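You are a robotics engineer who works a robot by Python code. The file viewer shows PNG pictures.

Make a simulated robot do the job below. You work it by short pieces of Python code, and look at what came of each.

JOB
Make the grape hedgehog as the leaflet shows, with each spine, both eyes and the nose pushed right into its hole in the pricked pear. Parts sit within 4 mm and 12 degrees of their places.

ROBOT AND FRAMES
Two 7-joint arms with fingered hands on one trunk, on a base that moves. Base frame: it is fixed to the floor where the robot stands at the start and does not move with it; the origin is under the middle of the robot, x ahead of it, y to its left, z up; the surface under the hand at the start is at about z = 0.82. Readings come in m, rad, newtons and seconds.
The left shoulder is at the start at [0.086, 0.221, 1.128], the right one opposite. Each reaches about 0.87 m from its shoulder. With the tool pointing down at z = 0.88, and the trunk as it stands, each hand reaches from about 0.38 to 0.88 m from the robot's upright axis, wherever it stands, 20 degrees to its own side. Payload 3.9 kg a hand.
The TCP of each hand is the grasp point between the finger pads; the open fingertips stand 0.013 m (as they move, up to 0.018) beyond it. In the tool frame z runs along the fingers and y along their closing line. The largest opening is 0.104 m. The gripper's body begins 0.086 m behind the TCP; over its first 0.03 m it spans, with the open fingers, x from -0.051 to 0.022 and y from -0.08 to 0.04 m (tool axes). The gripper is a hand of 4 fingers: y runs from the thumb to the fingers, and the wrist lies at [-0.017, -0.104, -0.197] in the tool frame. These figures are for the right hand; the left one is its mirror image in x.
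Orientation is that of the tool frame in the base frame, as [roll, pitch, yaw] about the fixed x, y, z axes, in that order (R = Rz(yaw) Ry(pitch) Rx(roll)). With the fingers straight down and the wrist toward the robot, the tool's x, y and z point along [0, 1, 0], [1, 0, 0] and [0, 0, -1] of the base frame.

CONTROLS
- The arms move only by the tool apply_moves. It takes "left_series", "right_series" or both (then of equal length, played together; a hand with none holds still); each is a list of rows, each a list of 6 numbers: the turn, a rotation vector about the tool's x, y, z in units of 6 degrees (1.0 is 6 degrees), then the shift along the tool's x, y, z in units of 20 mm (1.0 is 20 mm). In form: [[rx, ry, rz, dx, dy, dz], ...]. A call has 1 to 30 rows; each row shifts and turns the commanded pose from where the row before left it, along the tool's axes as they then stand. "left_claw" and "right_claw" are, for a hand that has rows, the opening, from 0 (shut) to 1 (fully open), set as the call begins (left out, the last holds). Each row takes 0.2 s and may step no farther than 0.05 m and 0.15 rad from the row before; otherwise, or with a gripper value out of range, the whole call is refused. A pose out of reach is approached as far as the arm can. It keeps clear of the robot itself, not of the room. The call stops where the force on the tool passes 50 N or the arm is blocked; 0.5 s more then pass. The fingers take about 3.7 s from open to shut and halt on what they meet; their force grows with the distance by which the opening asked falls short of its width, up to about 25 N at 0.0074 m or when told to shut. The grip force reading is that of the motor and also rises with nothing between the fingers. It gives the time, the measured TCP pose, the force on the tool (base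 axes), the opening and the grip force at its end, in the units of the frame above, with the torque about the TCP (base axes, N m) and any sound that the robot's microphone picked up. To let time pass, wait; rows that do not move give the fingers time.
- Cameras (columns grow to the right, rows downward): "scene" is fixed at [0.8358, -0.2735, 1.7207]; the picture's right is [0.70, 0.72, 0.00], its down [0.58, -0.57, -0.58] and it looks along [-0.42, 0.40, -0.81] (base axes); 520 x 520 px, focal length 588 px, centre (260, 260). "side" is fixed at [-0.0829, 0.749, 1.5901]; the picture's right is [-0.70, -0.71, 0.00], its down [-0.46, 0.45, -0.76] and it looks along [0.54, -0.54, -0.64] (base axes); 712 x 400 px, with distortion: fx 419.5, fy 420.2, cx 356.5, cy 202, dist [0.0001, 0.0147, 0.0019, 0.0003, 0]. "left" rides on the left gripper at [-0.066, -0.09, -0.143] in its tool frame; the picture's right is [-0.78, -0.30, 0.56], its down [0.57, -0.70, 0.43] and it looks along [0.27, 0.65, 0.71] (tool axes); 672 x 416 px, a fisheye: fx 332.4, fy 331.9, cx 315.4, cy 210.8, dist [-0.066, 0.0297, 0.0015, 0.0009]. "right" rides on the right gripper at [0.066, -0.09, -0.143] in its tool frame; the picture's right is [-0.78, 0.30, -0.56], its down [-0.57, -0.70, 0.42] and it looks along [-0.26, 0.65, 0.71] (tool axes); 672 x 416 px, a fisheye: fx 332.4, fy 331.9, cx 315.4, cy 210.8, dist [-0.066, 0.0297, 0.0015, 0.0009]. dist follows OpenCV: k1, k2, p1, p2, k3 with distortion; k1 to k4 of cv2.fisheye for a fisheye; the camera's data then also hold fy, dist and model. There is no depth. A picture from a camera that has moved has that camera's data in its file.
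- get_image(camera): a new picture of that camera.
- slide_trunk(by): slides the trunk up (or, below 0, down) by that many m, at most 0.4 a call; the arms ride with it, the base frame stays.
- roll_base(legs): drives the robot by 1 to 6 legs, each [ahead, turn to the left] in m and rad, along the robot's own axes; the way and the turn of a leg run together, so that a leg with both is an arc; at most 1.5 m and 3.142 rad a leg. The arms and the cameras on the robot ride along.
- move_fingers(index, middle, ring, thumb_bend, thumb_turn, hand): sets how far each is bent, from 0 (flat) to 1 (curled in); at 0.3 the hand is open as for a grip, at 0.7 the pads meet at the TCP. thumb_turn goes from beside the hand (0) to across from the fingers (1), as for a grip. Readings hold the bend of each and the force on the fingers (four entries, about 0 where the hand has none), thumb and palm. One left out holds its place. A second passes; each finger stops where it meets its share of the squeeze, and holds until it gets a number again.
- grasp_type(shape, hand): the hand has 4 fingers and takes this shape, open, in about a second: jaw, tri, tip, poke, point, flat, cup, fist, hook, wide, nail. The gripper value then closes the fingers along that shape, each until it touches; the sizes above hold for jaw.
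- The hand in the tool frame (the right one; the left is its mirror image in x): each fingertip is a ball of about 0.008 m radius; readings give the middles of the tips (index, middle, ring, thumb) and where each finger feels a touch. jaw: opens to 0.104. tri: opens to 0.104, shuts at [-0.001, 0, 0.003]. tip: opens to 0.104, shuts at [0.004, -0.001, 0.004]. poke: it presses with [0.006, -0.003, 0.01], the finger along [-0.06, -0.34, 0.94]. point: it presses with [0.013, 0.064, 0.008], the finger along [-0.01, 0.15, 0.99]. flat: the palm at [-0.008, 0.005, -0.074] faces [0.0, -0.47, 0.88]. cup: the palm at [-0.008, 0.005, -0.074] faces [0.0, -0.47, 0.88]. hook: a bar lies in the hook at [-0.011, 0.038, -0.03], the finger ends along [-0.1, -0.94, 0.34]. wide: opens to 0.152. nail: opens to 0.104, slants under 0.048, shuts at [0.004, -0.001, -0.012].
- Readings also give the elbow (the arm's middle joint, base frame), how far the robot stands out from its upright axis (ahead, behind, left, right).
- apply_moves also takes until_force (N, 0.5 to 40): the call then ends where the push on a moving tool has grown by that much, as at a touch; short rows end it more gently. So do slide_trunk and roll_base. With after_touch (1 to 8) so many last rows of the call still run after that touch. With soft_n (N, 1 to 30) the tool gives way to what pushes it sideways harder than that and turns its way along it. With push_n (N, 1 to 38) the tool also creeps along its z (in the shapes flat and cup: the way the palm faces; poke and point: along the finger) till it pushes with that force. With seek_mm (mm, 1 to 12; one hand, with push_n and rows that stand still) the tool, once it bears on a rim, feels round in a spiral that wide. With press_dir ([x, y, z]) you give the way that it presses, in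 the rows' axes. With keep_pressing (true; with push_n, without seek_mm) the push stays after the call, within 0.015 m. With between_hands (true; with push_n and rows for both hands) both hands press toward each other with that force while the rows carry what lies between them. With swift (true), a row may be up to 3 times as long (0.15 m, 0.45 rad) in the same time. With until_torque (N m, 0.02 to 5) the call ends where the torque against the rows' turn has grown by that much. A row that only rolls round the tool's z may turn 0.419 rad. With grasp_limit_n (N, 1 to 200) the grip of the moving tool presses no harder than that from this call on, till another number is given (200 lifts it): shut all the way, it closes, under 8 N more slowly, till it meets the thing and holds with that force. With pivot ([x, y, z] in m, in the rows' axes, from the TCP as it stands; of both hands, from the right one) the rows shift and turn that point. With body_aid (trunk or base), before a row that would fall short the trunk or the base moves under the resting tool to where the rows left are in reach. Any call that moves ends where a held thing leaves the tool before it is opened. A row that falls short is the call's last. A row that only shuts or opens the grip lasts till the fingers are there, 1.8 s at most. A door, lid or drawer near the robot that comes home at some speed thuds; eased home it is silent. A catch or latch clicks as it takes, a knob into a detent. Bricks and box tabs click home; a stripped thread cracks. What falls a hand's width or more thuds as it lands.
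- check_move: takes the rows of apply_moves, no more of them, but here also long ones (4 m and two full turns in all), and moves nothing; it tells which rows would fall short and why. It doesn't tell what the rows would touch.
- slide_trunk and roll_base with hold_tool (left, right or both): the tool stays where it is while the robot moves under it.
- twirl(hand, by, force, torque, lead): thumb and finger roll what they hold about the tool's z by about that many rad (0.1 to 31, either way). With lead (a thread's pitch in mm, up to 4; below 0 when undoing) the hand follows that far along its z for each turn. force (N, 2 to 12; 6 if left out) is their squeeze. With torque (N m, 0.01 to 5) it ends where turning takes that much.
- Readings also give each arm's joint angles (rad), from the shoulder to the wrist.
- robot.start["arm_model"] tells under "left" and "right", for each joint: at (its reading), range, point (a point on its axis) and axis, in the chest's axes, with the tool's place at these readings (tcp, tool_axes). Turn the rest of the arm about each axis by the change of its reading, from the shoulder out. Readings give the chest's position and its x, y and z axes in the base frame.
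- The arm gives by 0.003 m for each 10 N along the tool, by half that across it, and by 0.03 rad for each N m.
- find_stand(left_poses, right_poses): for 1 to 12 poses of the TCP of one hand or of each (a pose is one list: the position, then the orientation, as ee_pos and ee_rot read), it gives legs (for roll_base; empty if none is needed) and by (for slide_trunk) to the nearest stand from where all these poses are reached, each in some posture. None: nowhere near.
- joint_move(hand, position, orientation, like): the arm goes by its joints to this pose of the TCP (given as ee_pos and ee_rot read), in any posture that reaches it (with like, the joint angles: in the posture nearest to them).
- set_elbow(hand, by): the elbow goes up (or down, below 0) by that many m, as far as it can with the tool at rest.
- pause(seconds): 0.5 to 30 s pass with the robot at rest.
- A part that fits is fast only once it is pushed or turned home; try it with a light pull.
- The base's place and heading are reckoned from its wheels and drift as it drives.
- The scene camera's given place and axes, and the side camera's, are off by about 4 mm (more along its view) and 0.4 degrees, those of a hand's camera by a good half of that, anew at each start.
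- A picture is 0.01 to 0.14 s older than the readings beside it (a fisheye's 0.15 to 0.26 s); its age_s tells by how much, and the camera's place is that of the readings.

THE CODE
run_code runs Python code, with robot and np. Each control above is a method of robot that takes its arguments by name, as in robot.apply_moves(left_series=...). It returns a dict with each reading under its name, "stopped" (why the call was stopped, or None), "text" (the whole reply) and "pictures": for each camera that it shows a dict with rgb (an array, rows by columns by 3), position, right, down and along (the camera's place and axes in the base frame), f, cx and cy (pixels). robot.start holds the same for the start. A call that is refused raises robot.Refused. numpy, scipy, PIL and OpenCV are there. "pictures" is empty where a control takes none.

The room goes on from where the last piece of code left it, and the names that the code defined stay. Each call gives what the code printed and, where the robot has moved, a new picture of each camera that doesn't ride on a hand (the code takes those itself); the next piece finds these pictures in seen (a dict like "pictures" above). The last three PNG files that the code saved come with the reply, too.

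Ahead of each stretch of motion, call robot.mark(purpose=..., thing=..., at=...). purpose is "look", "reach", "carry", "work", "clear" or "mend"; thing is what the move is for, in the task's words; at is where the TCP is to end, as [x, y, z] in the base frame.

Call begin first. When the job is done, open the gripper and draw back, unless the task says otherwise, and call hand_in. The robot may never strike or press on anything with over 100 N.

Request:
begin()

```text
The code runs in /workdir/runs/start0.
time_s: 0.0
left_ee_pos: [0.5737, 0.1931, 1.081]
left_ee_rot: [-3.138, 0.001, 1.571]
left_force: [-0.2, -0.1, 0.8]
left_wrist_torque: [-0.03, 0.0, -0.02]
left_grip_width: 0.1036
left_finger_force: 0.1
left_shape: jaw
left_bend: [0.3, 0.3, 0.3, 0.3, 0.98]
left_finger forces: [0.1, 0.0, 0.0, 0.0, 0.0, 0.0]
left_fingertips: [[-0.0125, 0.059, 0.0032], [0.0106, 0.0604, 0.0038], [0.0353, 0.0602, -0.0001], [0.0001, -0.0601, 0.0006]]
left_joint angles: [0.885, 0.887, -0.339, 2.086, 0.901, -1.864, 0.86]
left_elbow: [0.2939, 0.4058, 1.0488]
right_ee_pos: [0.5591, -0.2339, 1.1624]
right_ee_rot: [-3.142, 0.0, 1.569]
right_force: [0.1, -1.0, -0.2]
right_wrist_torque: [-0.03, 0.01, 0.02]
right_grip_width: 0.1038
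right_finger_force: 0.1
right_shape: jaw
right_bend: [0.3, 0.3, 0.3, 0.3, 0.98]
right_finger forces: [0.0, 0.0, 0.0, 0.1, 0.0, 0.0]
right_fingertips: [[0.0121, 0.0584, 0.0028], [-0.0111, 0.0595, 0.0044], [-0.0359, 0.0594, 0.0002], [-0.0001, -0.0592, 0.0014]]
right_joint angles: [1.189, 1.281, -0.421, 1.67, -1.836, 1.698, -2.599]
right_elbow: [0.2584, -0.4554, 1.1661]
trunk travel left (down, up): [-0.574, 0.366]
robot x, y, heading: [-0.0002, -0.0001, -0.003]
stands out: [0.652, 0.235, 0.484, 0.53]
chest position: [-0.0, 0.0002, 1.1208]
chest axes: [[1.0, 0.0, -0.0002], [0.0, 1.0, 0.0], [0.0002, 0.0, 1.0]]
at 0 s; pictures: scene, side
```

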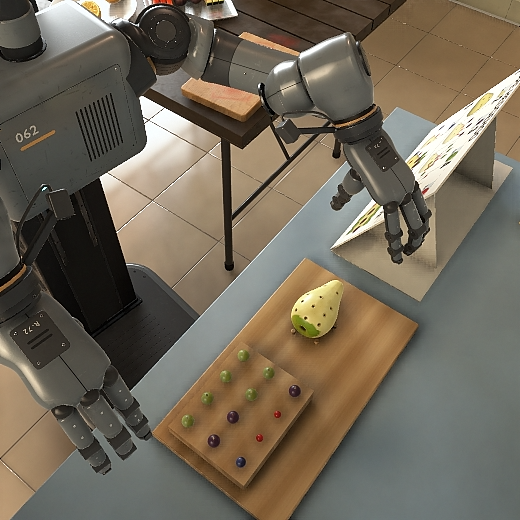

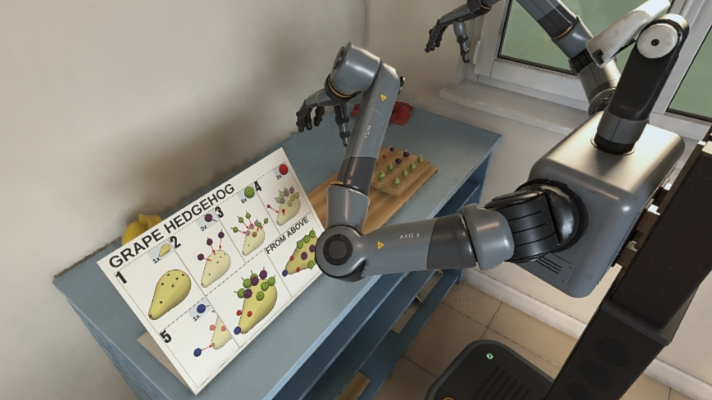

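```python
from PIL import Image
import cv2, os
print(os.getcwd())
print(robot.start.keys())
P={}
for c in ['scene','side','left','right']:
    r=robot.get_image(camera=c)
    p=r['pictures'][c]; P[c]=p
    print(c,{k:v for k,v in p.items() if k!='rgb'})
    Image.fromarray(p['rgb']).save(f'{c}0.png')
def crop(p,box,s,name):
    im=Image.fromarray(p['rgb'] if isinstance(p,dict) else p).crop(box)
    im=im.resize((int(im.width*s),int(im.height*s)),Image.LANCZOS); im.save(name)
crop(P['side'],(90,140,350,400),4,'a.png')
crop(P['left'],(0,0,672,416),1.8,'b.png')
crop(P['right'],(0,0,672,416),1.8,'c.png')
print(robot.start['arm_model'])
```

```text
/workdir/runs/start0
dict_keys(['stopped', 'text', 'time_s', 'left_ee_pos', 'left_ee_rot', 'left_force', 'left_wrist_torque', 'left_grip_width', 'left_finger_force', 'left_shape', 'left_bend', 'left_finger forces', 'left_fingertips', 'left_joint angles', 'left_elbow', 'right_ee_pos', 'right_ee_rot', 'right_force', 'right_wrist_torque', 'right_grip_width', 'right_finger_force', 'right_shape', 'right_bend', 'right_finger forces', 'right_fingertips', 'right_joint angles', 'right_elbow', 'trunk travel left (down, up)', 'robot x, y, heading', 'stands out', 'chest position', 'chest axes', 'pictures', 'arm_model'])
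scene {'position': array([ 0.8358, -0.2735,  1.7207]), 'right': array([0.6963, 0.7177, 0.    ]), 'down': array([ 0.5849, -0.5675, -0.5796]), 'along': array([-0.416 ,  0.4036, -0.8149]), 'f': 588.2, 'cx': 260.0, 'cy': 260.0, 'age_s': 0.106}
side {'position': array([-0.0829,  0.749 ,  1.5901]), 'right': array([-0.703 , -0.7111,  0.    ]), 'down': array([-0.4582,  0.453 , -0.7648]), 'along': array([ 0.5439, -0.5377, -0.6443]), 'f': 419.5, 'cx': 356.5, 'cy': 202.0, 'fy': 420.2, 'dist': array([0.0001, 0.0147, 0.0019, 0.0003, 0.    ]), 'model': 'radial', 'age_s': 0.1}
left {'position': array([0.4851, 0.126 , 1.225 ]), 'right': array([-0.2949, -0.7766, -0.5567]), 'down': array([-0.7015,  0.5715, -0.4257]), 'along': array([ 0.6488,  0.2651, -0.7133]), 'f': 332.4, 'cx': 315.4, 'cy': 210.8, 'fy': 331.9, 'dist': array([-0.066 ,  0.0297,  0.0015,  0.0009]), 'model': 'fisheye', 'age_s': 0.224}
right {'position': array([ 0.4687, -0.1678,  1.3057]), 'right': array([ 0.2982, -0.7755,  0.5564]), 'down': array([-0.7007, -0.5737, -0.4241]), 'along': array([ 0.6481, -0.2634, -0.7146]), 'f': 332.4, 'cx': 315.4, 'cy': 210.8, 'fy': 331.9, 'dist': array([-0.066 ,  0.0297,  0.0015,  0.0009]), 'model': 'fisheye', 'age_s': 0.197}
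{'left': {'at': [0.88523, 0.88698, -0.33859, 2.08567, 0.90129, -1.86366, 0.85975], 'range': [[-1.15192, 2.96706], [-0.40143, 2.56563], [-2.56563, 2.56563], [0.03491, 2.51327], [-2.86234, 2.86234], [-2.00713, 2.00713], [-3.00197, 3.00197]], 'point': [[0.0698, 0.1536, 0.0001], [0.0857, 0.2209, 0.0073], [0.1416, 0.2803, -0.0222], [0.2941, 0.4056, -0.0759], [0.3572, 0.3378, -0.0112], [0.4701, 0.2099, 0.1574], [0.5031, 0.21, 0.1135]], 'axis': [[0.0001, -0.9553, -0.2955], [0.6329, -0.2287, 0.7397], [-0.6446, -0.6849, 0.3397], [0.1943, -0.5765, -0.7937], [-0.3262, 0.7251, -0.6065], [-0.6048, -0.6532, -0.4556], [-0.6014, -0.0004, 0.7989]], 'slides': [False, False, False, False, False, False, False], 'tcp': [0.5744, 0.1932, -0.0392], 'tool_axes': [[-0.0008, 1.0, -0.0002], [1.0, 0.0008, -0.0005], [-0.0005, -0.0002, -1.0]]}, 'right': {'at': [1.18839, 1.28125, -0.42132, 1.66976, -1.83661, 1.69821, -2.5988], 'range': [[-1.15192, 2.96706], [-0.40143, 2.56563], [-2.56563, 2.56563], [0.03491, 2.51327], [-2.86234, 2.86234], [-2.00713, 2.00713], [-3.00197, 3.00197]], 'point': [[0.0698, -0.1535, 0.0001], [0.0888, -0.2192, 0.0124], [0.1336, -0.2934, 0.0165], [0.2575, -0.4538, 0.0446], [0.3404, -0.422, 0.1147], [0.4544, -0.2505, 0.2376], [0.4875, -0.2505, 0.1937]], 'axis': [[-0.0001, -0.9553, 0.2955], [-0.373, -0.2742, -0.8864], [0.5158, -0.8554, 0.0475], [-0.5512, -0.2889, 0.7828], [0.6017, 0.5123, 0.6128], [-0.4129, 0.8562, -0.3105], [0.6017, 0.0006, -0.7987]], 'slides': [False, False, False, False, False, False, False], 'tcp': [0.5588, -0.2336, 0.041], 'tool_axes': [[-0.0004, 1.0, 0.0004], [1.0, 0.0004, -0.0002], [-0.0002, 0.0004, -1.0]]}}
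at 0 s; pictures: a.png, b.png, c.png
```

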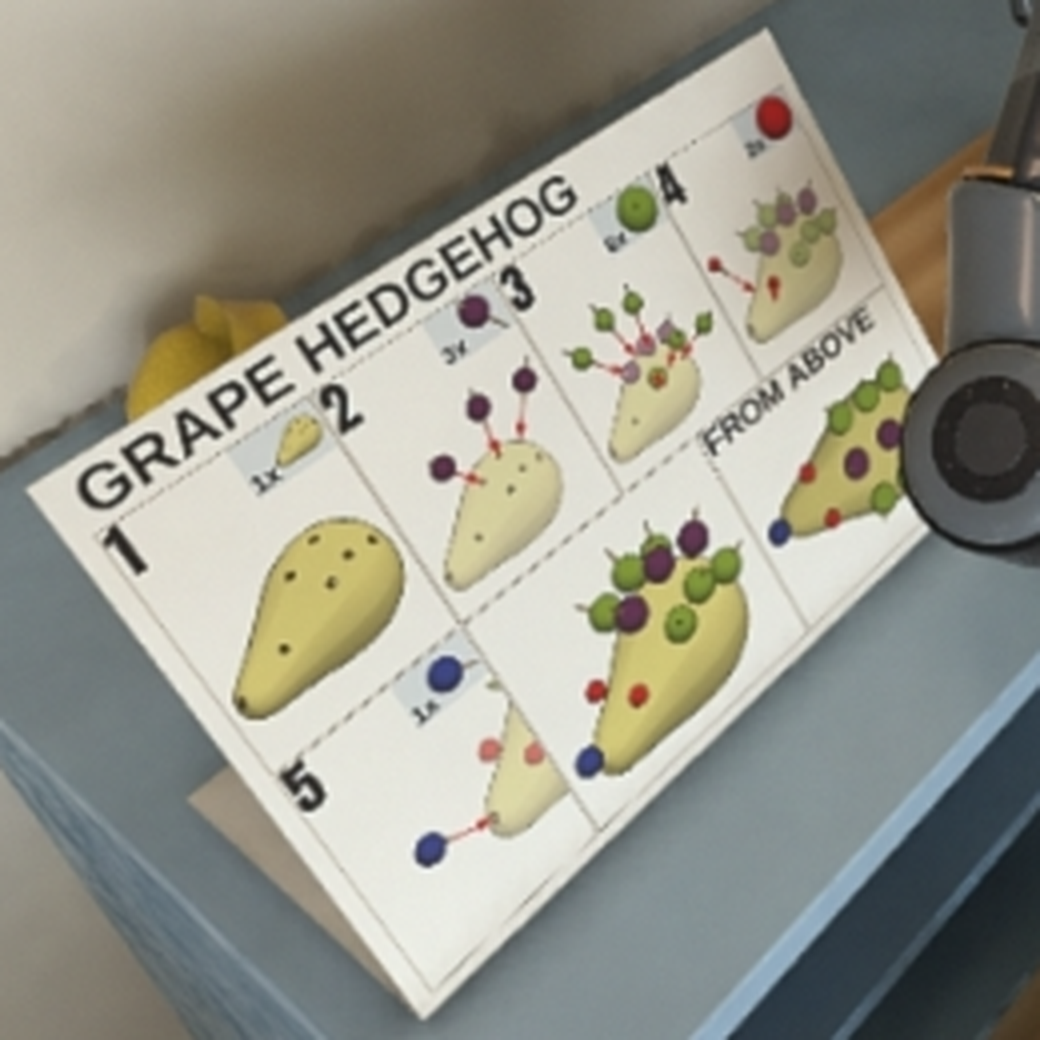

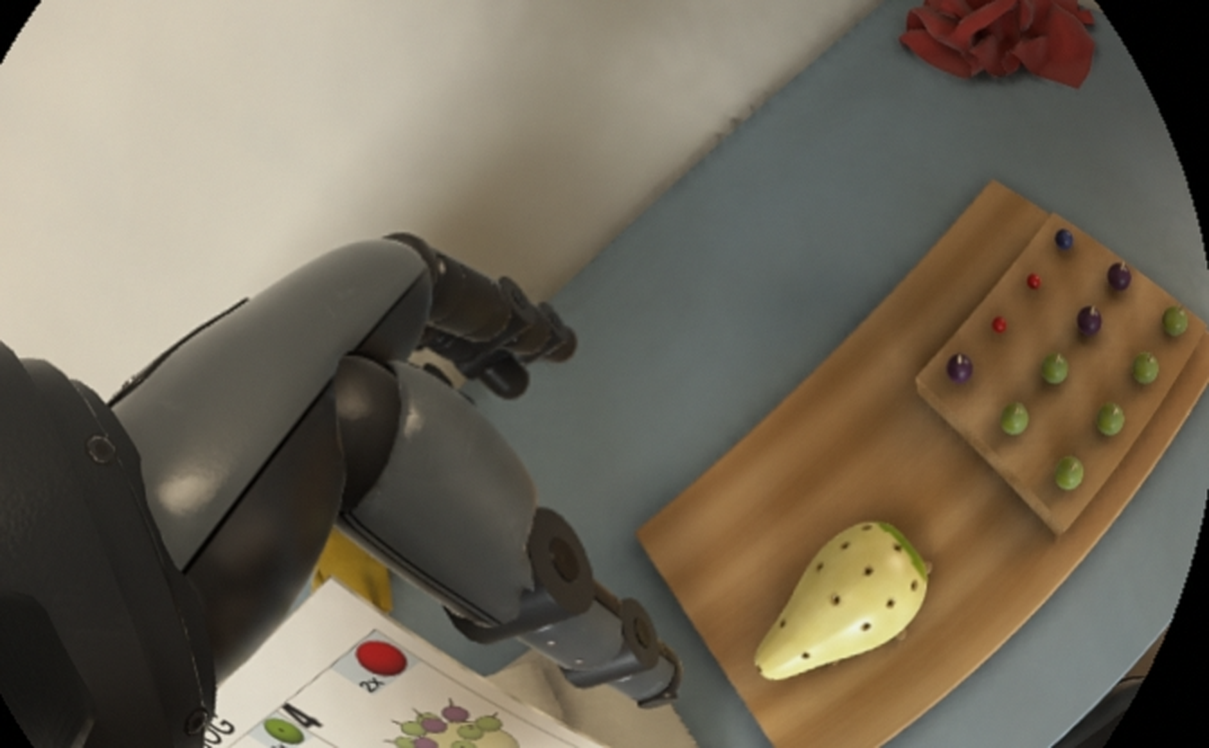

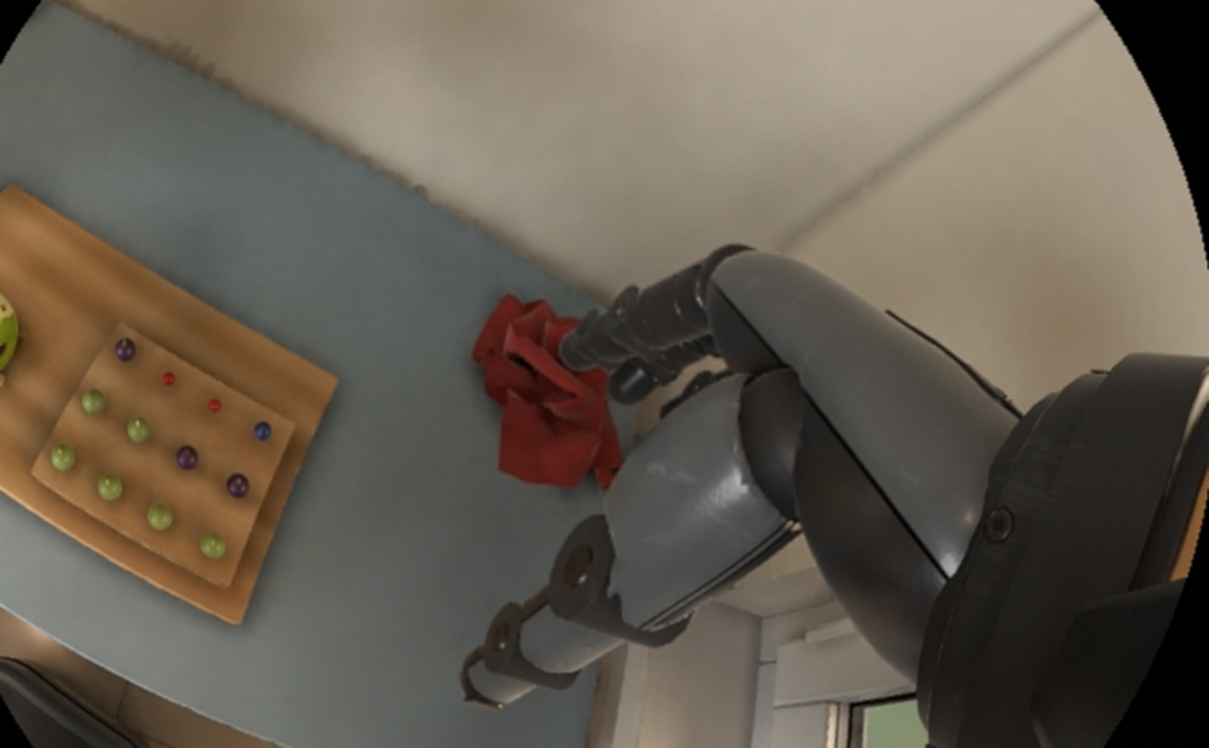

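```python
def shot(c,n=6):
    acc=None
    for i in range(n):
        p=robot.get_image(camera=c)['pictures'][c]
        acc=p['rgb'].astype(float) if acc is None else acc+p['rgb']
    p=dict(p); p['rgb']=(acc/n+.5).astype(np.uint8); p['name']=c
    return p
for c in P: P[c]=shot(c)
def crop(p,box,s,name=None,grid=0):
    im=Image.fromarray(p['rgb'] if isinstance(p,dict) else p).crop(box)
    im=im.resize((int(im.width*s),int(im.height*s)),Image.BICUBIC)
    if name: im.save(name)
    return im
crop(P['scene'],(275,265,365,355),10,'a.png')
crop(P['left'],(405,275,535,390),8,'b.png')
crop(P['scene'],(160,330,330,500),6,'c.png')
print(robot.get_image(camera='left')['time_s'] if 'time_s' in robot.get_image(camera='left') else '')
```

```text
at 0 s; pictures: a.png, b.png, c.png
```

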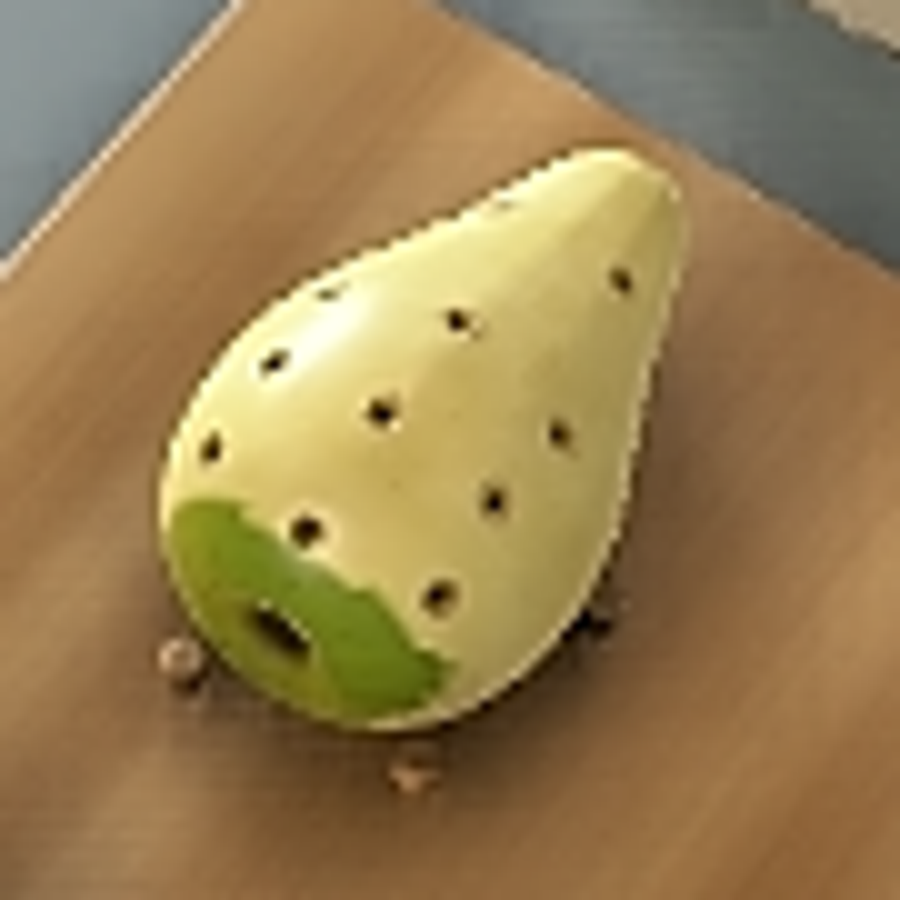

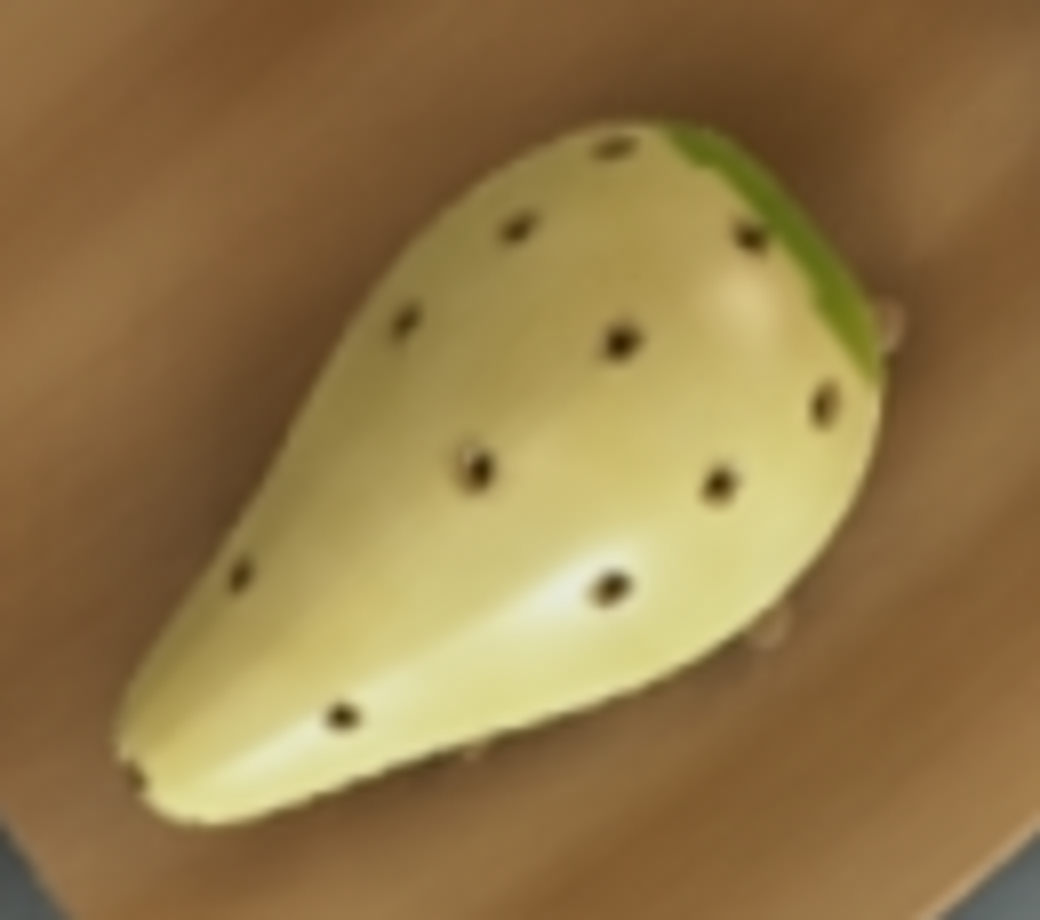

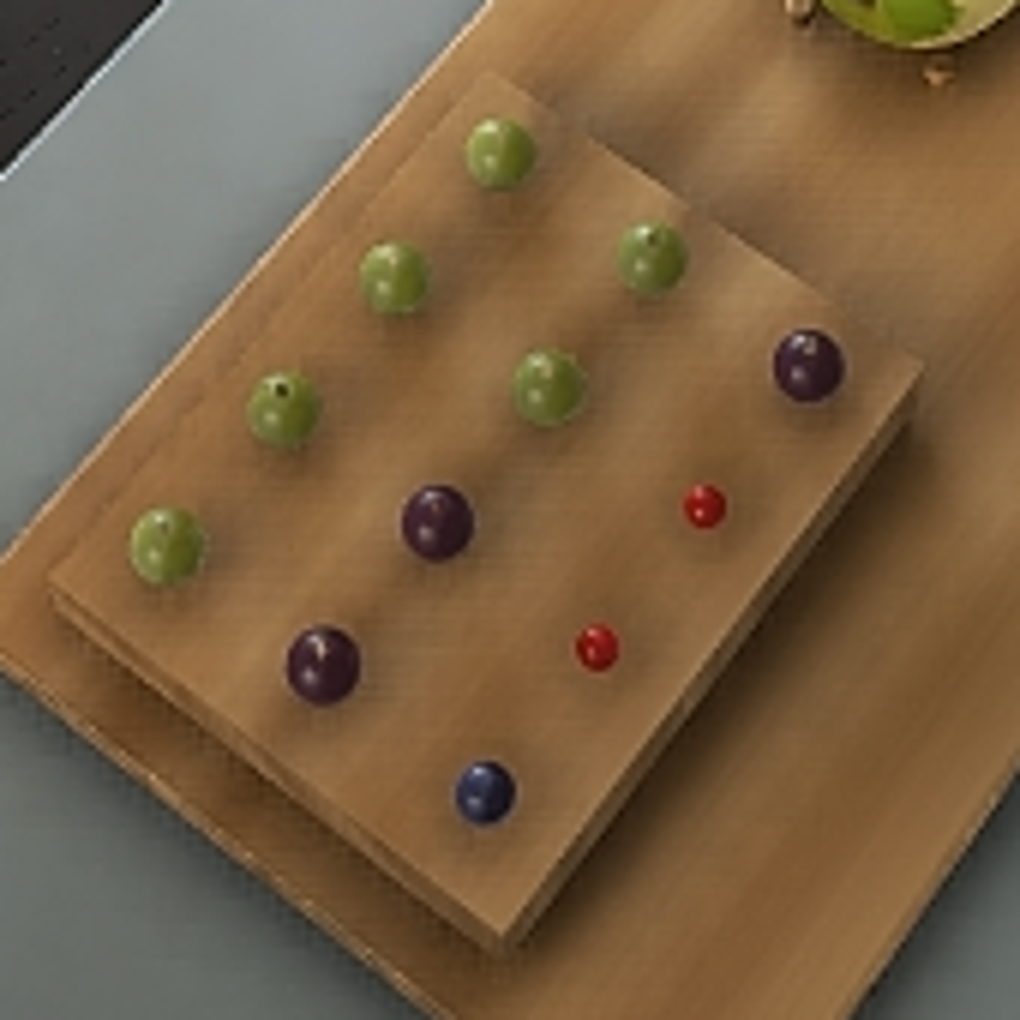

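```python
P['side']=shot('side',16)
src=np.float32([[26,488],[767,28],[975,420],[422,1020]])/4+np.float32([90,140])
src[2]=[ (90+ 1000/4),(140+ 470/4)]
dst=np.float32([[0,0],[1400,0],[1400,1000],[0,1000]])
H=cv2.getPerspectiveTransform(src-0.5,dst)
Image.fromarray(cv2.warpPerspective(P['side']['rgb'],H,(1400,1000),flags=cv2.INTER_CUBIC)).save('a.png')
crop(P['side'],(360,135,445,205),12,'b.png')
crop(P['left'],(500,110,672,305),5.5,'c.png')
```

```text
at 0 s; pictures: a.png, b.png, c.png
```

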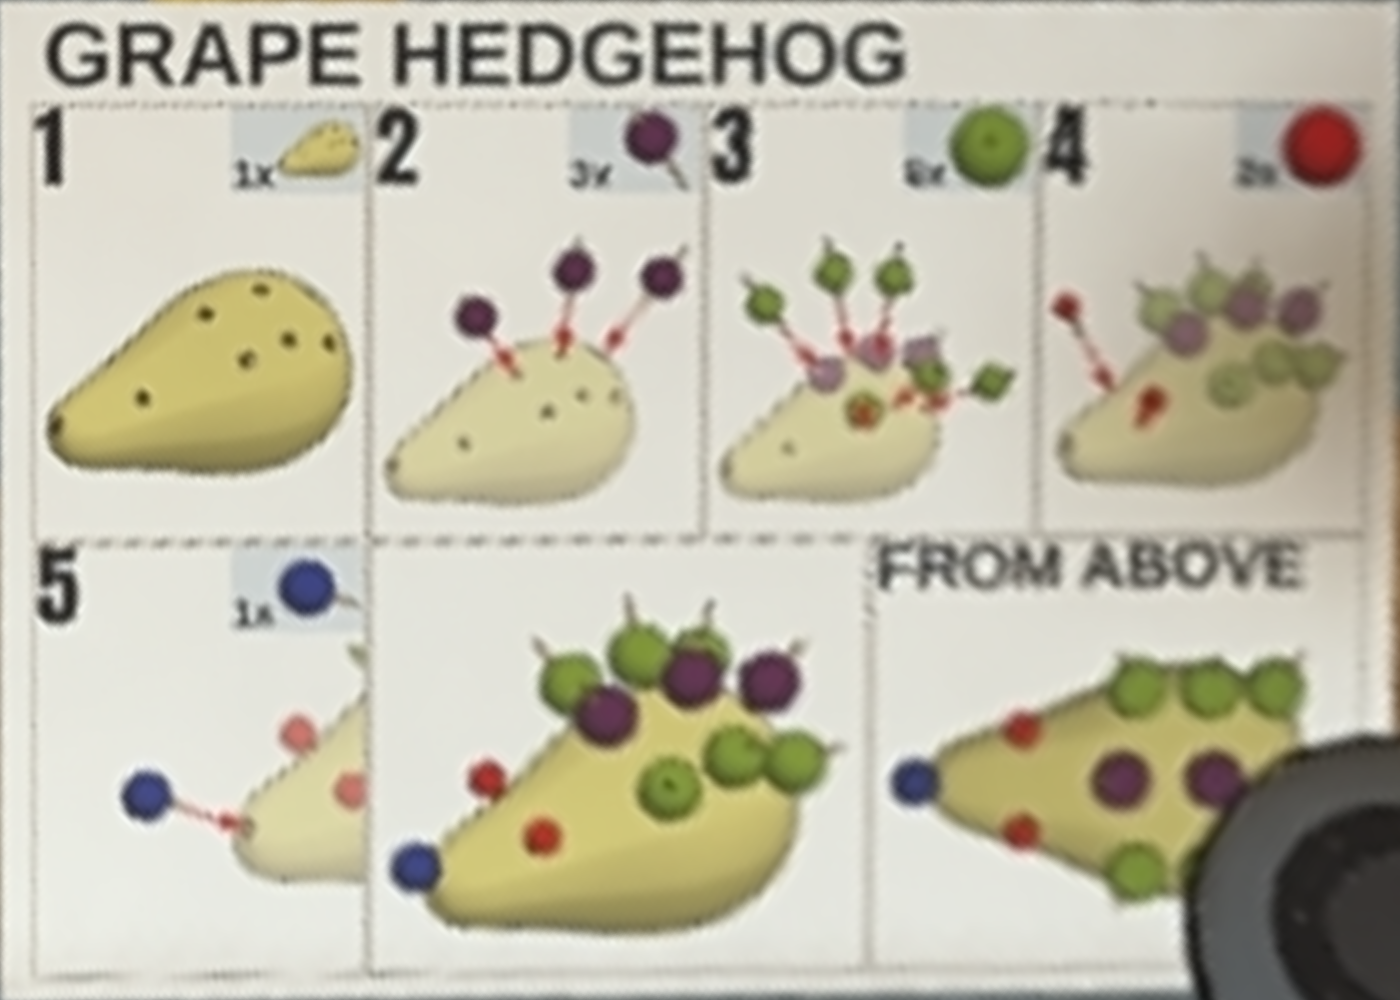

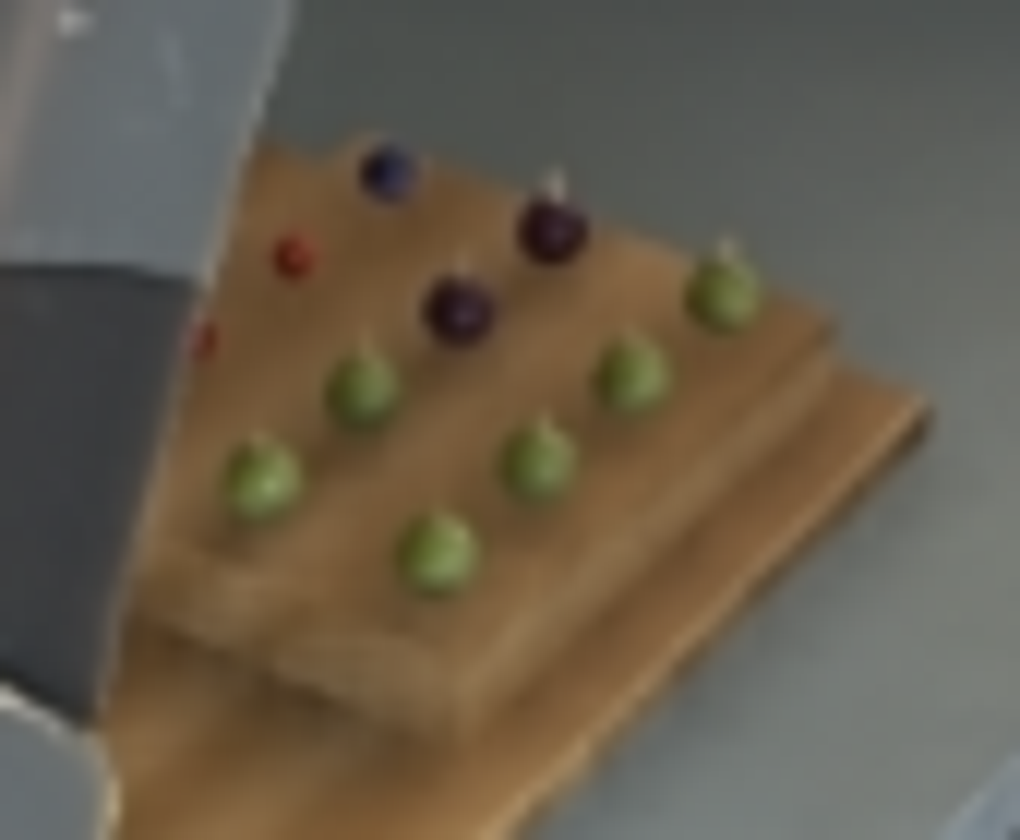

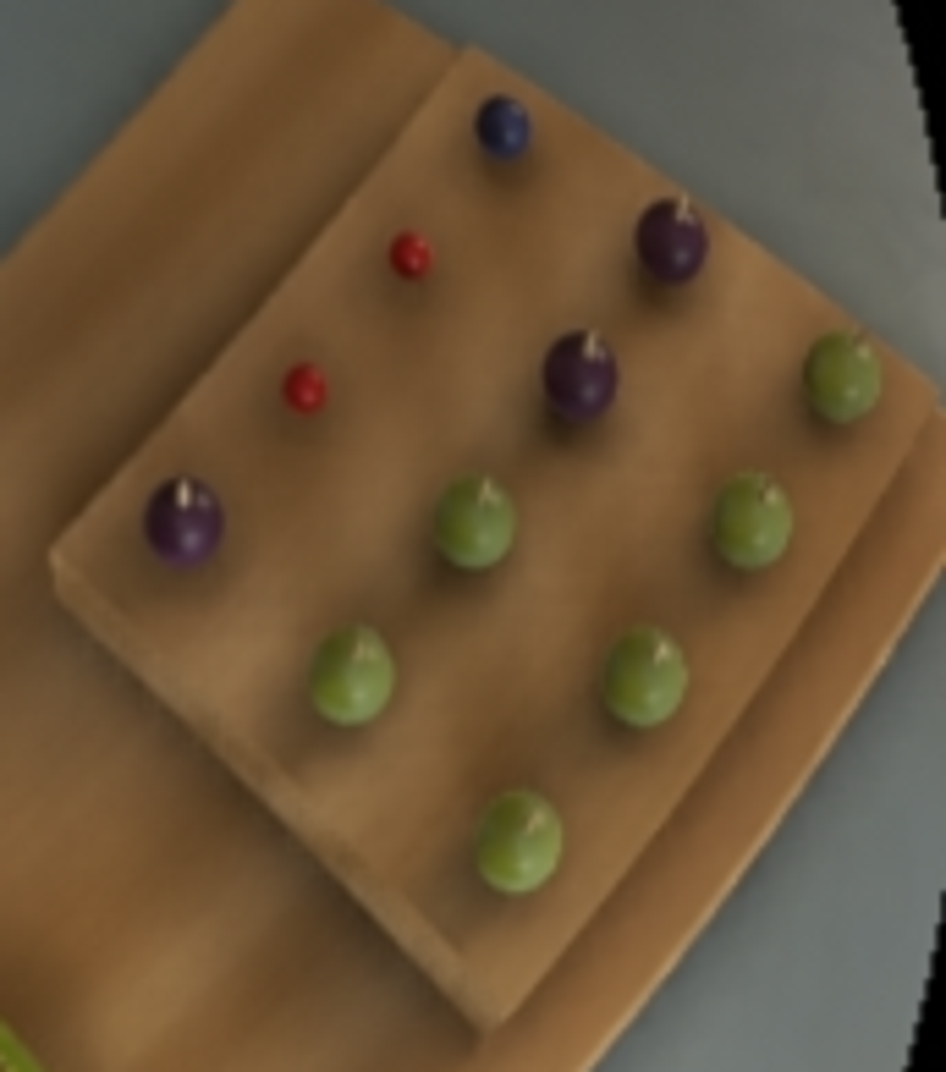

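```python
from scipy.spatial.transform import Rotation as Rot
from scipy.optimize import least_squares
np.set_printoptions(precision=4,suppress=True,linewidth=160)
def camR(p):
    R=np.stack([p['right'],p['down'],p['along']],1); u,s,vt=np.linalg.svd(R); return u@vt
CORR={c:np.zeros(6) for c in ['scene','side','left','right']}
def pose(p,corr=None):
    c=CORR[p['name']] if corr is None else corr
    R=camR(p); return R@Rot.from_rotvec(c[:3]).as_matrix(), np.array(p['position'])+R@c[3:]
def projc(p,Xc):
    Xc=np.atleast_2d(Xc); fx=p['f']; fy=p.get('fy',fx); m=p.get('model')
    if m=='fisheye':
        r=np.hypot(Xc[:,0],Xc[:,1])+1e-12; th=np.arctan2(r,Xc[:,2]); k=p['dist']
        td=th*(1+k[0]*th**2+k[1]*th**4+k[2]*th**6+k[3]*th**8); x=Xc[:,0]/r*td; y=Xc[:,1]/r*td
    else:
        x=Xc[:,0]/Xc[:,2]; y=Xc[:,1]/Xc[:,2]
        if m=='radial':
            k1,k2,p1,p2,k3=p['dist']; r2=x*x+y*y; g=1+k1*r2+k2*r2**2+k3*r2**3
            x,y=x*g+2*p1*x*y+p2*(r2+2*x*x), y*g+p1*(r2+2*y*y)+2*p2*x*y
    return np.stack([fx*x+p['cx'],fy*y+p['cy']],1)
def proj(p,X,corr=None):
    R,t=pose(p,corr); return projc(p,(np.atleast_2d(X)-t)@R)
def rayc(p,uv):
    uv=np.atleast_2d(np.array(uv,float)); fx=p['f']; fy=p.get('fy',fx); m=p.get('model')
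    x=(uv[:,0]-p['cx'])/fx; y=(uv[:,1]-p['cy'])/fy
    if m=='fisheye':
        td=np.hypot(x,y)+1e-12; th=td.copy(); k=p['dist']
        for i in range(20): th=td/(1+k[0]*th**2+k[1]*th**4+k[2]*th**6+k[3]*th**8)
        d=np.stack([x/td*np.sin(th),y/td*np.sin(th),np.cos(th)],1)
    else:
        if m=='radial':
            q=cv2.undistortPoints(np.stack([x,y],1)[:,None,:],np.eye(3),np.array(p['dist']))[:,0]; x,y=q[:,0],q[:,1]
        d=np.stack([x,y,np.ones_like(x)],1)
    return d/np.linalg.norm(d,axis=1)[:,None]
def ray(p,uv,corr=None):
    R,t=pose(p,corr); return t,(rayc(p,uv)@R.T)[0]
def tri(obs):
    A=np.zeros((3,3)); b=np.zeros(3)
    for p,uv in obs:
        o,d=ray(p,uv); M=np.eye(3)-np.outer(d,d); A+=M; b+=M@o
    X=np.linalg.solve(A,b)
    f=lambda X: np.concatenate([proj(p,X)[0]-uv for p,uv in obs])
    s=least_squares(f,X,x_scale=1e-3); return s.x,s.fun
def onz(p,uv,z):
    o,d=ray(p,uv); return o+d*(z-o[2])/d[2]
names=['G1','G2','G3','G4','G5','G6','P1','P2','P3','R1','R2','B']
sc=np.array([[501,153],[395,278],[284,409],[167,545],[652,258],[548,387],[437,523],[323,666],[808,366],[705,506],[597,647],[486,793]])/6+[160,330]
lf=np.array([[518,841],[645,677],[752,521],[843,377],[352,676],[475,523],[581,376],[672,241],[184,522],[305,388],[410,255],[502,127]])/5.5+[500,110]
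rt=np.array([[63,457],[110,487],[160,517],[213,546],[94,401],[139,430],[187,457],[238,485],[125,349],[169,379],[214,405],[263,431]])/1.8
sd=np.array([[438,552],[540,461],[633,375],[724,294],[262,479],[362,391],[459,311],[552,232],[np.nan]*2,[np.nan]*2,[294,256],[388,173]])/12+[360,135]
for i,n in enumerate(names):
    obs=[(P[c],a[i]) for c,a in zip(['scene','left','right','side'],[sc,lf,rt,sd]) if not np.isnan(a[i,0])]
    print(n,*tri(obs))
hn=['M1','M2','M3','N1','N2','N3','F1','F2','F3','EN','EF']
hs=np.array([[457,320],[381,411],[306,530],[329,293],[273,362],[210,448],[559,433],[493,500],[439,597],[502,205],[621,280]])/10+[275,265]
hl=np.array([[477,469],[621,342],[751,237],[610,587],[719,484],[824,404],[405,321],[517,229],[614,148],[342,716],[239,575]])/8+[405,275]
for i,n in enumerate(hn): print(n,*tri([(P['scene'],hs[i]),(P['left'],hl[i])]))
crop(P['right'],(0,160,200,360),5,'a.png')
```

```text
G1 [ 0.5176 -0.0016  0.8709] [-0.1426  0.268   0.1333  1.3378  0.9645 -0.1566 -0.7694 -1.8987]
G2 [ 0.5243 -0.0458  0.8713] [-0.29    0.1417  0.0735  1.2352  0.8402 -0.1425 -0.9545 -1.86  ]
G3 [ 0.5311 -0.0899  0.8715] [-0.2968  0.0496  0.1348  1.3278  0.906  -0.3303 -0.8264 -1.846 ]
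G4 [ 0.5378 -0.1339  0.8716] [-0.221   0.0939  0.2241  1.3387  0.7632 -0.3491 -0.8432 -1.8889]
G5 [0.5667 0.0062 0.8709] [-0.0774  0.14    0.0563  1.2407  0.8922 -0.0147 -0.6682 -1.947 ]
G6 [ 0.5734 -0.0378  0.871 ] [-0.2432  0.1675  0.1523  1.282   0.8221 -0.3564 -0.5555 -1.773 ]
P1 [ 0.5805 -0.0818  0.8719] [ 0.1446 -0.0025  0.1327  1.3545  0.8895  0.0282 -0.6612 -2.2208]
P2 [ 0.5875 -0.126   0.8721] [ 0.037   0.0054  0.1441  1.4299  0.8246 -0.0779 -0.7311 -2.2804]
P3 [0.6159 0.0141 0.8732] [ 0.2096 -0.4231  0.4699  0.5976  1.0648 -0.4868]
R1 [ 0.6226 -0.0303  0.869 ] [-0.0405 -0.1314  0.6044  0.754   0.8913 -0.9006]
R2 [ 0.6294 -0.0739  0.8681] [ 0.1903 -0.0894  0.4959  1.5152  1.109  -0.3069 -0.6649 -1.9742]
B [ 0.6366 -0.1181  0.8699] [-0.0361  0.0504  0.5034  1.5079  0.8443 -0.506  -0.6821 -1.9371]
M1 [0.5387 0.1551 0.8964] [ 0.5248 -0.0874  0.3292  0.0707]
M2 [0.5423 0.1322 0.8981] [ 0.3359 -0.037   0.2119  0.0472]
M3 [0.5458 0.1116 0.8887] [ 0.3227 -0.0195  0.2106  0.0479]
N1 [0.5171 0.1481 0.8877] [ 0.4377 -0.0374  0.2702  0.0747]
N2 [0.5207 0.1303 0.8901] [ 0.3165 -0.0146  0.1968  0.0547]
N3 [0.5224 0.114  0.8835] [ 0.3334 -0.0023  0.2126  0.0599]
F1 [0.5624 0.155  0.8889] [ 0.5464 -0.1182  0.3619  0.061 ]
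F2 [0.5641 0.1367 0.8911] [ 0.5134 -0.0872  0.3397  0.0603]
F3 [0.5676 0.1207 0.8834] [ 0.4845 -0.0637  0.3285  0.0598]
EN [0.5216 0.187  0.878 ] [ 0.2953 -0.0618  0.188   0.0428]
EF [0.5461 0.1908 0.878 ] [ 0.6717 -0.1878  0.447   0.0755]
at 0 s; pictures: a.png
```

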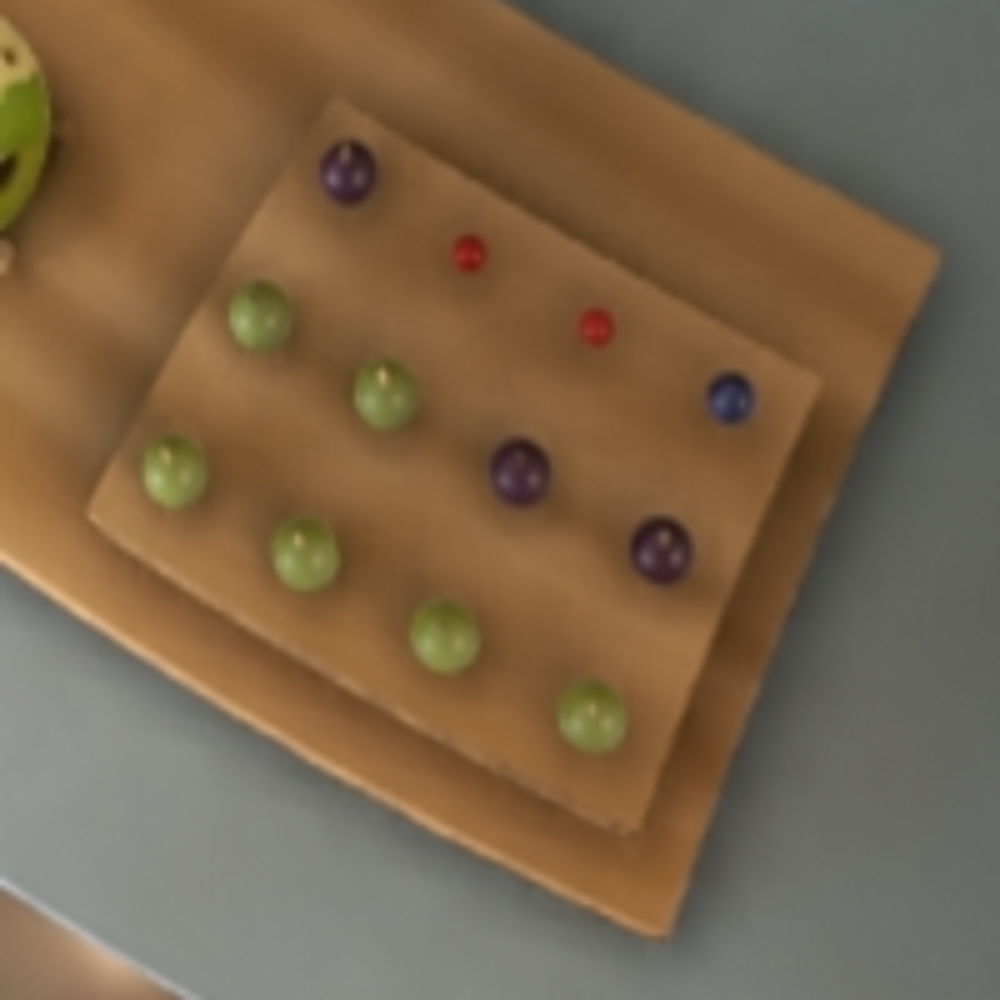

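```python
P0=dict(P)
rt=np.array([[175,471],[306,555],[445,636],[592,717],[260,316],[385,395],[521,472],[662,550],[348,172],[469,253],[596,327],[730,397]])/5+[0,160]
OBS=[] # (pic,name,uv,sigma)
for i,n in enumerate(names):
    for c,a in zip(['scene','left','right','side'],[sc,lf,rt,sd]):
        if not np.isnan(a[i,0]): OBS.append((P0[c],n,a[i],0.25))
for i,n in enumerate(hn):
    OBS+= [(P0['scene'],n,hs[i],0.25),(P0['left'],n,hl[i],0.25)]
S=lambda x,y:np.array([x,y])/6+[160,330]
L=lambda x,y:np.array([x,y])/5.5+[500,110]
Rr=lambda x,y:np.array([x,y])/5+[0,160]
D=lambda x,y:np.array([x,y])/12+[360,135]
for n,o in {'rk1':[('scene',S(490,68)),('left',L(487,1029)),('right',Rr(88,516)),('side',D(465,700))],
 'rk2':[('scene',S(923,362)),('left',L(48,553)),('right',Rr(333,97))],
 'rk3':[('scene',S(503,937)),('left',L(467,44)),('right',Rr(824,380))],
 'rk4':[('scene',S(48,579)),('left',L(940,400)),('right',Rr(637,833)),('side',D(836,318))],
 'bd3':[('left',np.array([995,179])/1.8),('right',Rr(942,254))],
 'bd4':[('right',Rr(667,937)),('side',D(930,397)),('scene',np.array([153,434.]))],
 'bd2':[('left',np.array([637,535])/1.8),('scene',np.array([418,324.]))]}.items():
    for c,uv in o: OBS.append((P0[c],n,uv,0.8))
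def bundle(verbose=True):
    ns=sorted({o[1] for o in OBS}); cams=['scene','side','left','right']
    X0=np.array([tri([(o[0],o[2]) for o in OBS if o[1]==n])[0] for n in ns])
    groups={}
    for o in OBS: groups.setdefault(id(o[0]),[]).append(o)
    def f(x):
        C={c:x[6*i:6*i+6] for i,c in enumerate(cams)}; X=x[24:].reshape(-1,3); r=[]
        for g in groups.values():
            p=g[0][0]; idx=[ns.index(o[1]) for o in g]
            r.append(((proj(p,X[idx],C[p['name']])-np.array([o[2] for o in g]))/np.array([o[3] for o in g])[:,None]).ravel())
        for c in cams:
            k=1 if c in('scene','side') else .55
            r.append(C[c]/(k*np.array([.005,.005,.005,.003,.003,.005])))
        zz=np.array([X[ns.index(n),2] for n in names[:9]]); r.append((zz-zz.mean())/0.0002)
        return np.concatenate(r)
    s=least_squares(f,np.concatenate([np.concatenate([CORR[c] for c in cams]),X0.ravel()]),x_scale=1e-3)
    for i,c in enumerate(cams): CORR[c]=s.x[6*i:6*i+6]
    cov=np.linalg.inv(s.jac.T@s.jac); sd_=np.sqrt(np.diag(cov))[24:].reshape(-1,3)
    X=dict(zip(ns,s.x[24:].reshape(-1,3)))
    if verbose:
        print('rms',np.sqrt(np.mean(s.fun**2)))
        for c in cams: print(c,CORR[c])
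        for i,n in enumerate(ns): print(n,X[n],sd_[i])
    return X
X=bundle()
for uv in [(331,249),(420,301),(512,166),(305,259),(397,108)]: print(uv,onz(P0['scene'],uv,0.82))
print('leaflet top near',tri([(P0['scene'],np.array([424,197.])),(P0['side'],np.array([767,28])/4+[90,140])]))
print('leaflet bottom far',onz(P0['side'],np.array([422,1020])/4+[90,140],0.82))
for n,w in [('G1',88/5.5),('P3',79/5.5),('R1',45/5.5),('B',56/5.5)]:
    uv=lf[names.index(n)]; d=rayc(P0['left'],[uv-[w/2,0],uv+[w/2,0]]); print(n,np.arccos(d[0]@d[1])*np.linalg.norm(X[n]-P0['left']['position']))
```

```text
rms 0.34368382216048415
scene [ 0.0005 -0.0002 -0.002   0.     -0.0007 -0.0029]
side [ 0.004  -0.0016  0.0013 -0.0004 -0.001   0.0021]
left [-0.0021  0.0009  0.0005  0.0007  0.0012  0.0009]
right [ 0.0002  0.0012  0.0011  0.0006 -0.0006 -0.0004]
B [ 0.6366 -0.1176  0.8697] [0.0018 0.0014 0.0027]
EF [0.5448 0.1914 0.8779] [0.0017 0.0017 0.003 ]
EN [0.5204 0.1874 0.8783] [0.0016 0.0017 0.0031]
F1 [0.5611 0.1557 0.8885] [0.0017 0.0015 0.0028]
F2 [0.5628 0.1375 0.8906] [0.0017 0.0015 0.0028]
F3 [0.5664 0.1216 0.8828] [0.0017 0.0014 0.0028]
G1 [ 0.5173 -0.0009  0.8716] [0.0016 0.0013 0.0027]
G2 [ 0.524  -0.0453  0.8716] [0.0016 0.0013 0.0027]
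G3 [ 0.531  -0.0893  0.8716] [0.0016 0.0014 0.0027]
G4 [ 0.5377 -0.1335  0.8715] [0.0016 0.0014 0.0027]
G5 [0.5663 0.0069 0.8716] [0.0017 0.0013 0.0027]
G6 [ 0.5731 -0.0371  0.8715] [0.0017 0.0013 0.0027]
M1 [0.5375 0.1558 0.8964] [0.0016 0.0015 0.0028]
M2 [0.5411 0.133  0.8979] [0.0016 0.0015 0.0028]
M3 [0.5446 0.1124 0.8883] [0.0016 0.0014 0.0028]
N1 [0.5159 0.1487 0.8878] [0.0016 0.0015 0.0029]
N2 [0.5195 0.1309 0.8901] [0.0016 0.0015 0.0029]
N3 [0.5212 0.1147 0.8833] [0.0016 0.0014 0.0029]
P1 [ 0.5803 -0.0815  0.8716] [0.0017 0.0014 0.0027]
P2 [ 0.5874 -0.1258  0.8716] [0.0017 0.0014 0.0027]
P3 [0.6155 0.0148 0.8716] [0.0018 0.0013 0.0027]
R1 [ 0.6224 -0.0295  0.8677] [0.0018 0.0013 0.0027]
R2 [ 0.6294 -0.0736  0.8678] [0.0018 0.0014 0.0027]
bd2 [0.6684 0.2684 0.834 ] [0.0023 0.0024 0.004 ]
bd3 [ 0.7333 -0.1425  0.8368] [0.0029 0.002  0.0041]
bd4 [ 0.5025 -0.1791  0.8335] [0.0019 0.0017 0.0037]
rk1 [0.492 0.02  0.854] [0.0017 0.0014 0.0031]
rk2 [0.6333 0.0403 0.8618] [0.002  0.0015 0.0032]
rk3 [ 0.6621 -0.1361  0.8615] [0.002  0.0016 0.0031]
rk4 [ 0.5196 -0.1584  0.8596] [0.0017 0.0016 0.0031]
(331, 249) [0.4505 0.2891 0.82  ]
(420, 301) [0.6395 0.3175 0.82  ]
(512, 166) [0.5708 0.7302 0.82  ]
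(305, 259) [0.4321 0.2363 0.82  ]
(397, 108) [0.2846 0.7011 0.82  ]
leaflet top near (array([0.5953, 0.2991, 1.08  ]), array([ 3.5245, -0.602 ,  5.423 ,  1.5272]))
leaflet bottom far [0.3907 0.7014 0.82  ]
G1 0.019132651840243518
P3 0.018013085627255083
R1 0.010816986193771465
B 0.014652140849018306
at 0 s; pictures: none, as the robot has not moved
```

```python
Hi=np.linalg.inv(H)
def unw(pts): return cv2.perspectiveTransform(np.float32(pts)[None],Hi)[0]+0.5
# lines in the rough rectification: horizontals and verticals
hl_=[[(0,0),(1400,0)],[(33,104),(700,103),(1365,103)],[(35,541),(700,540),(1360,535)],[(35,973),(600,972),(1180,966)]]
vl_=[[(32,104),(35,541),(35,973)],[(367,104),(367,541),(368,972)],[(706,104),(702,540)],[(1040,104),(1036,538)],[(1368,104),(1362,536)]]
ps=P0['side']
def plane_xy(x,uv):
    R=Rot.from_rotvec(x).as_matrix(); d=rayc(ps,uv)@R; return d[:,:2]/d[:,2:]
def f(x):
    r=[]
    for l in hl_: q=plane_xy(x,unw(l)); r+=list((q[1:,1]-q[0,1]))
    for l in vl_: q=plane_xy(x,unw(l)); r+=list((q[1:,0]-q[0,0]))
    return np.array(r)
s=least_squares(f,[0,0,-0.6]); print(s.x,s.fun*420)
q=plane_xy(s.x,unw([(0,0),(1400,0),(0,1000)])); print(q, (q[1,0]-q[0,0])/(q[2,1]-q[0,1]))
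Rl=Rot.from_rotvec(s.x).as_matrix(); print(pose(ps)[0]@Rl)
W=2400; k=(q[1,0]-q[0,0])/W; Hh=int((q[2,1]-q[0,1])/k)
gx,gy=np.meshgrid(np.arange(W)+.5,np.arange(Hh)+.5)
d=np.stack([q[0,0]+gx*k,q[0,1]+gy*k,np.ones_like(gx)],-1).reshape(-1,3)@Rl.T
uv=(projc(ps,d)-.5).reshape(Hh,W,2).astype(np.float32)
LEAF=cv2.remap(ps['rgb'],uv[...,0],uv[...,1],cv2.INTER_CUBIC); print(LEAF.shape)
Image.fromarray(LEAF[150:950,0:1250]).save('a.png'); Image.fromarray(LEAF[150:950,1150:2400]).save('b.png'); Image.fromarray(LEAF[850:1700,0:1500]).save('c.png')
```

```text
[ 0.1705 -0.7529 -0.5366] [ 0.141  -0.0381  0.094   0.2186 -0.2818  0.3858 -0.1427  0.1653 -0.0201  0.0166  0.2591 -0.3155 -0.0162 -0.053 ]
[[0.1364 0.1789]
 [0.6719 0.1792]
 [0.1348 0.567 ]] 1.379774679561576
[[ 0.1434 -0.4875  0.8612]
 [-0.9896 -0.0801  0.1195]
 [ 0.0107 -0.8694 -0.494 ]]
(1739, 2400, 3)
at 0 s; pictures: a.png, b.png, c.png
```

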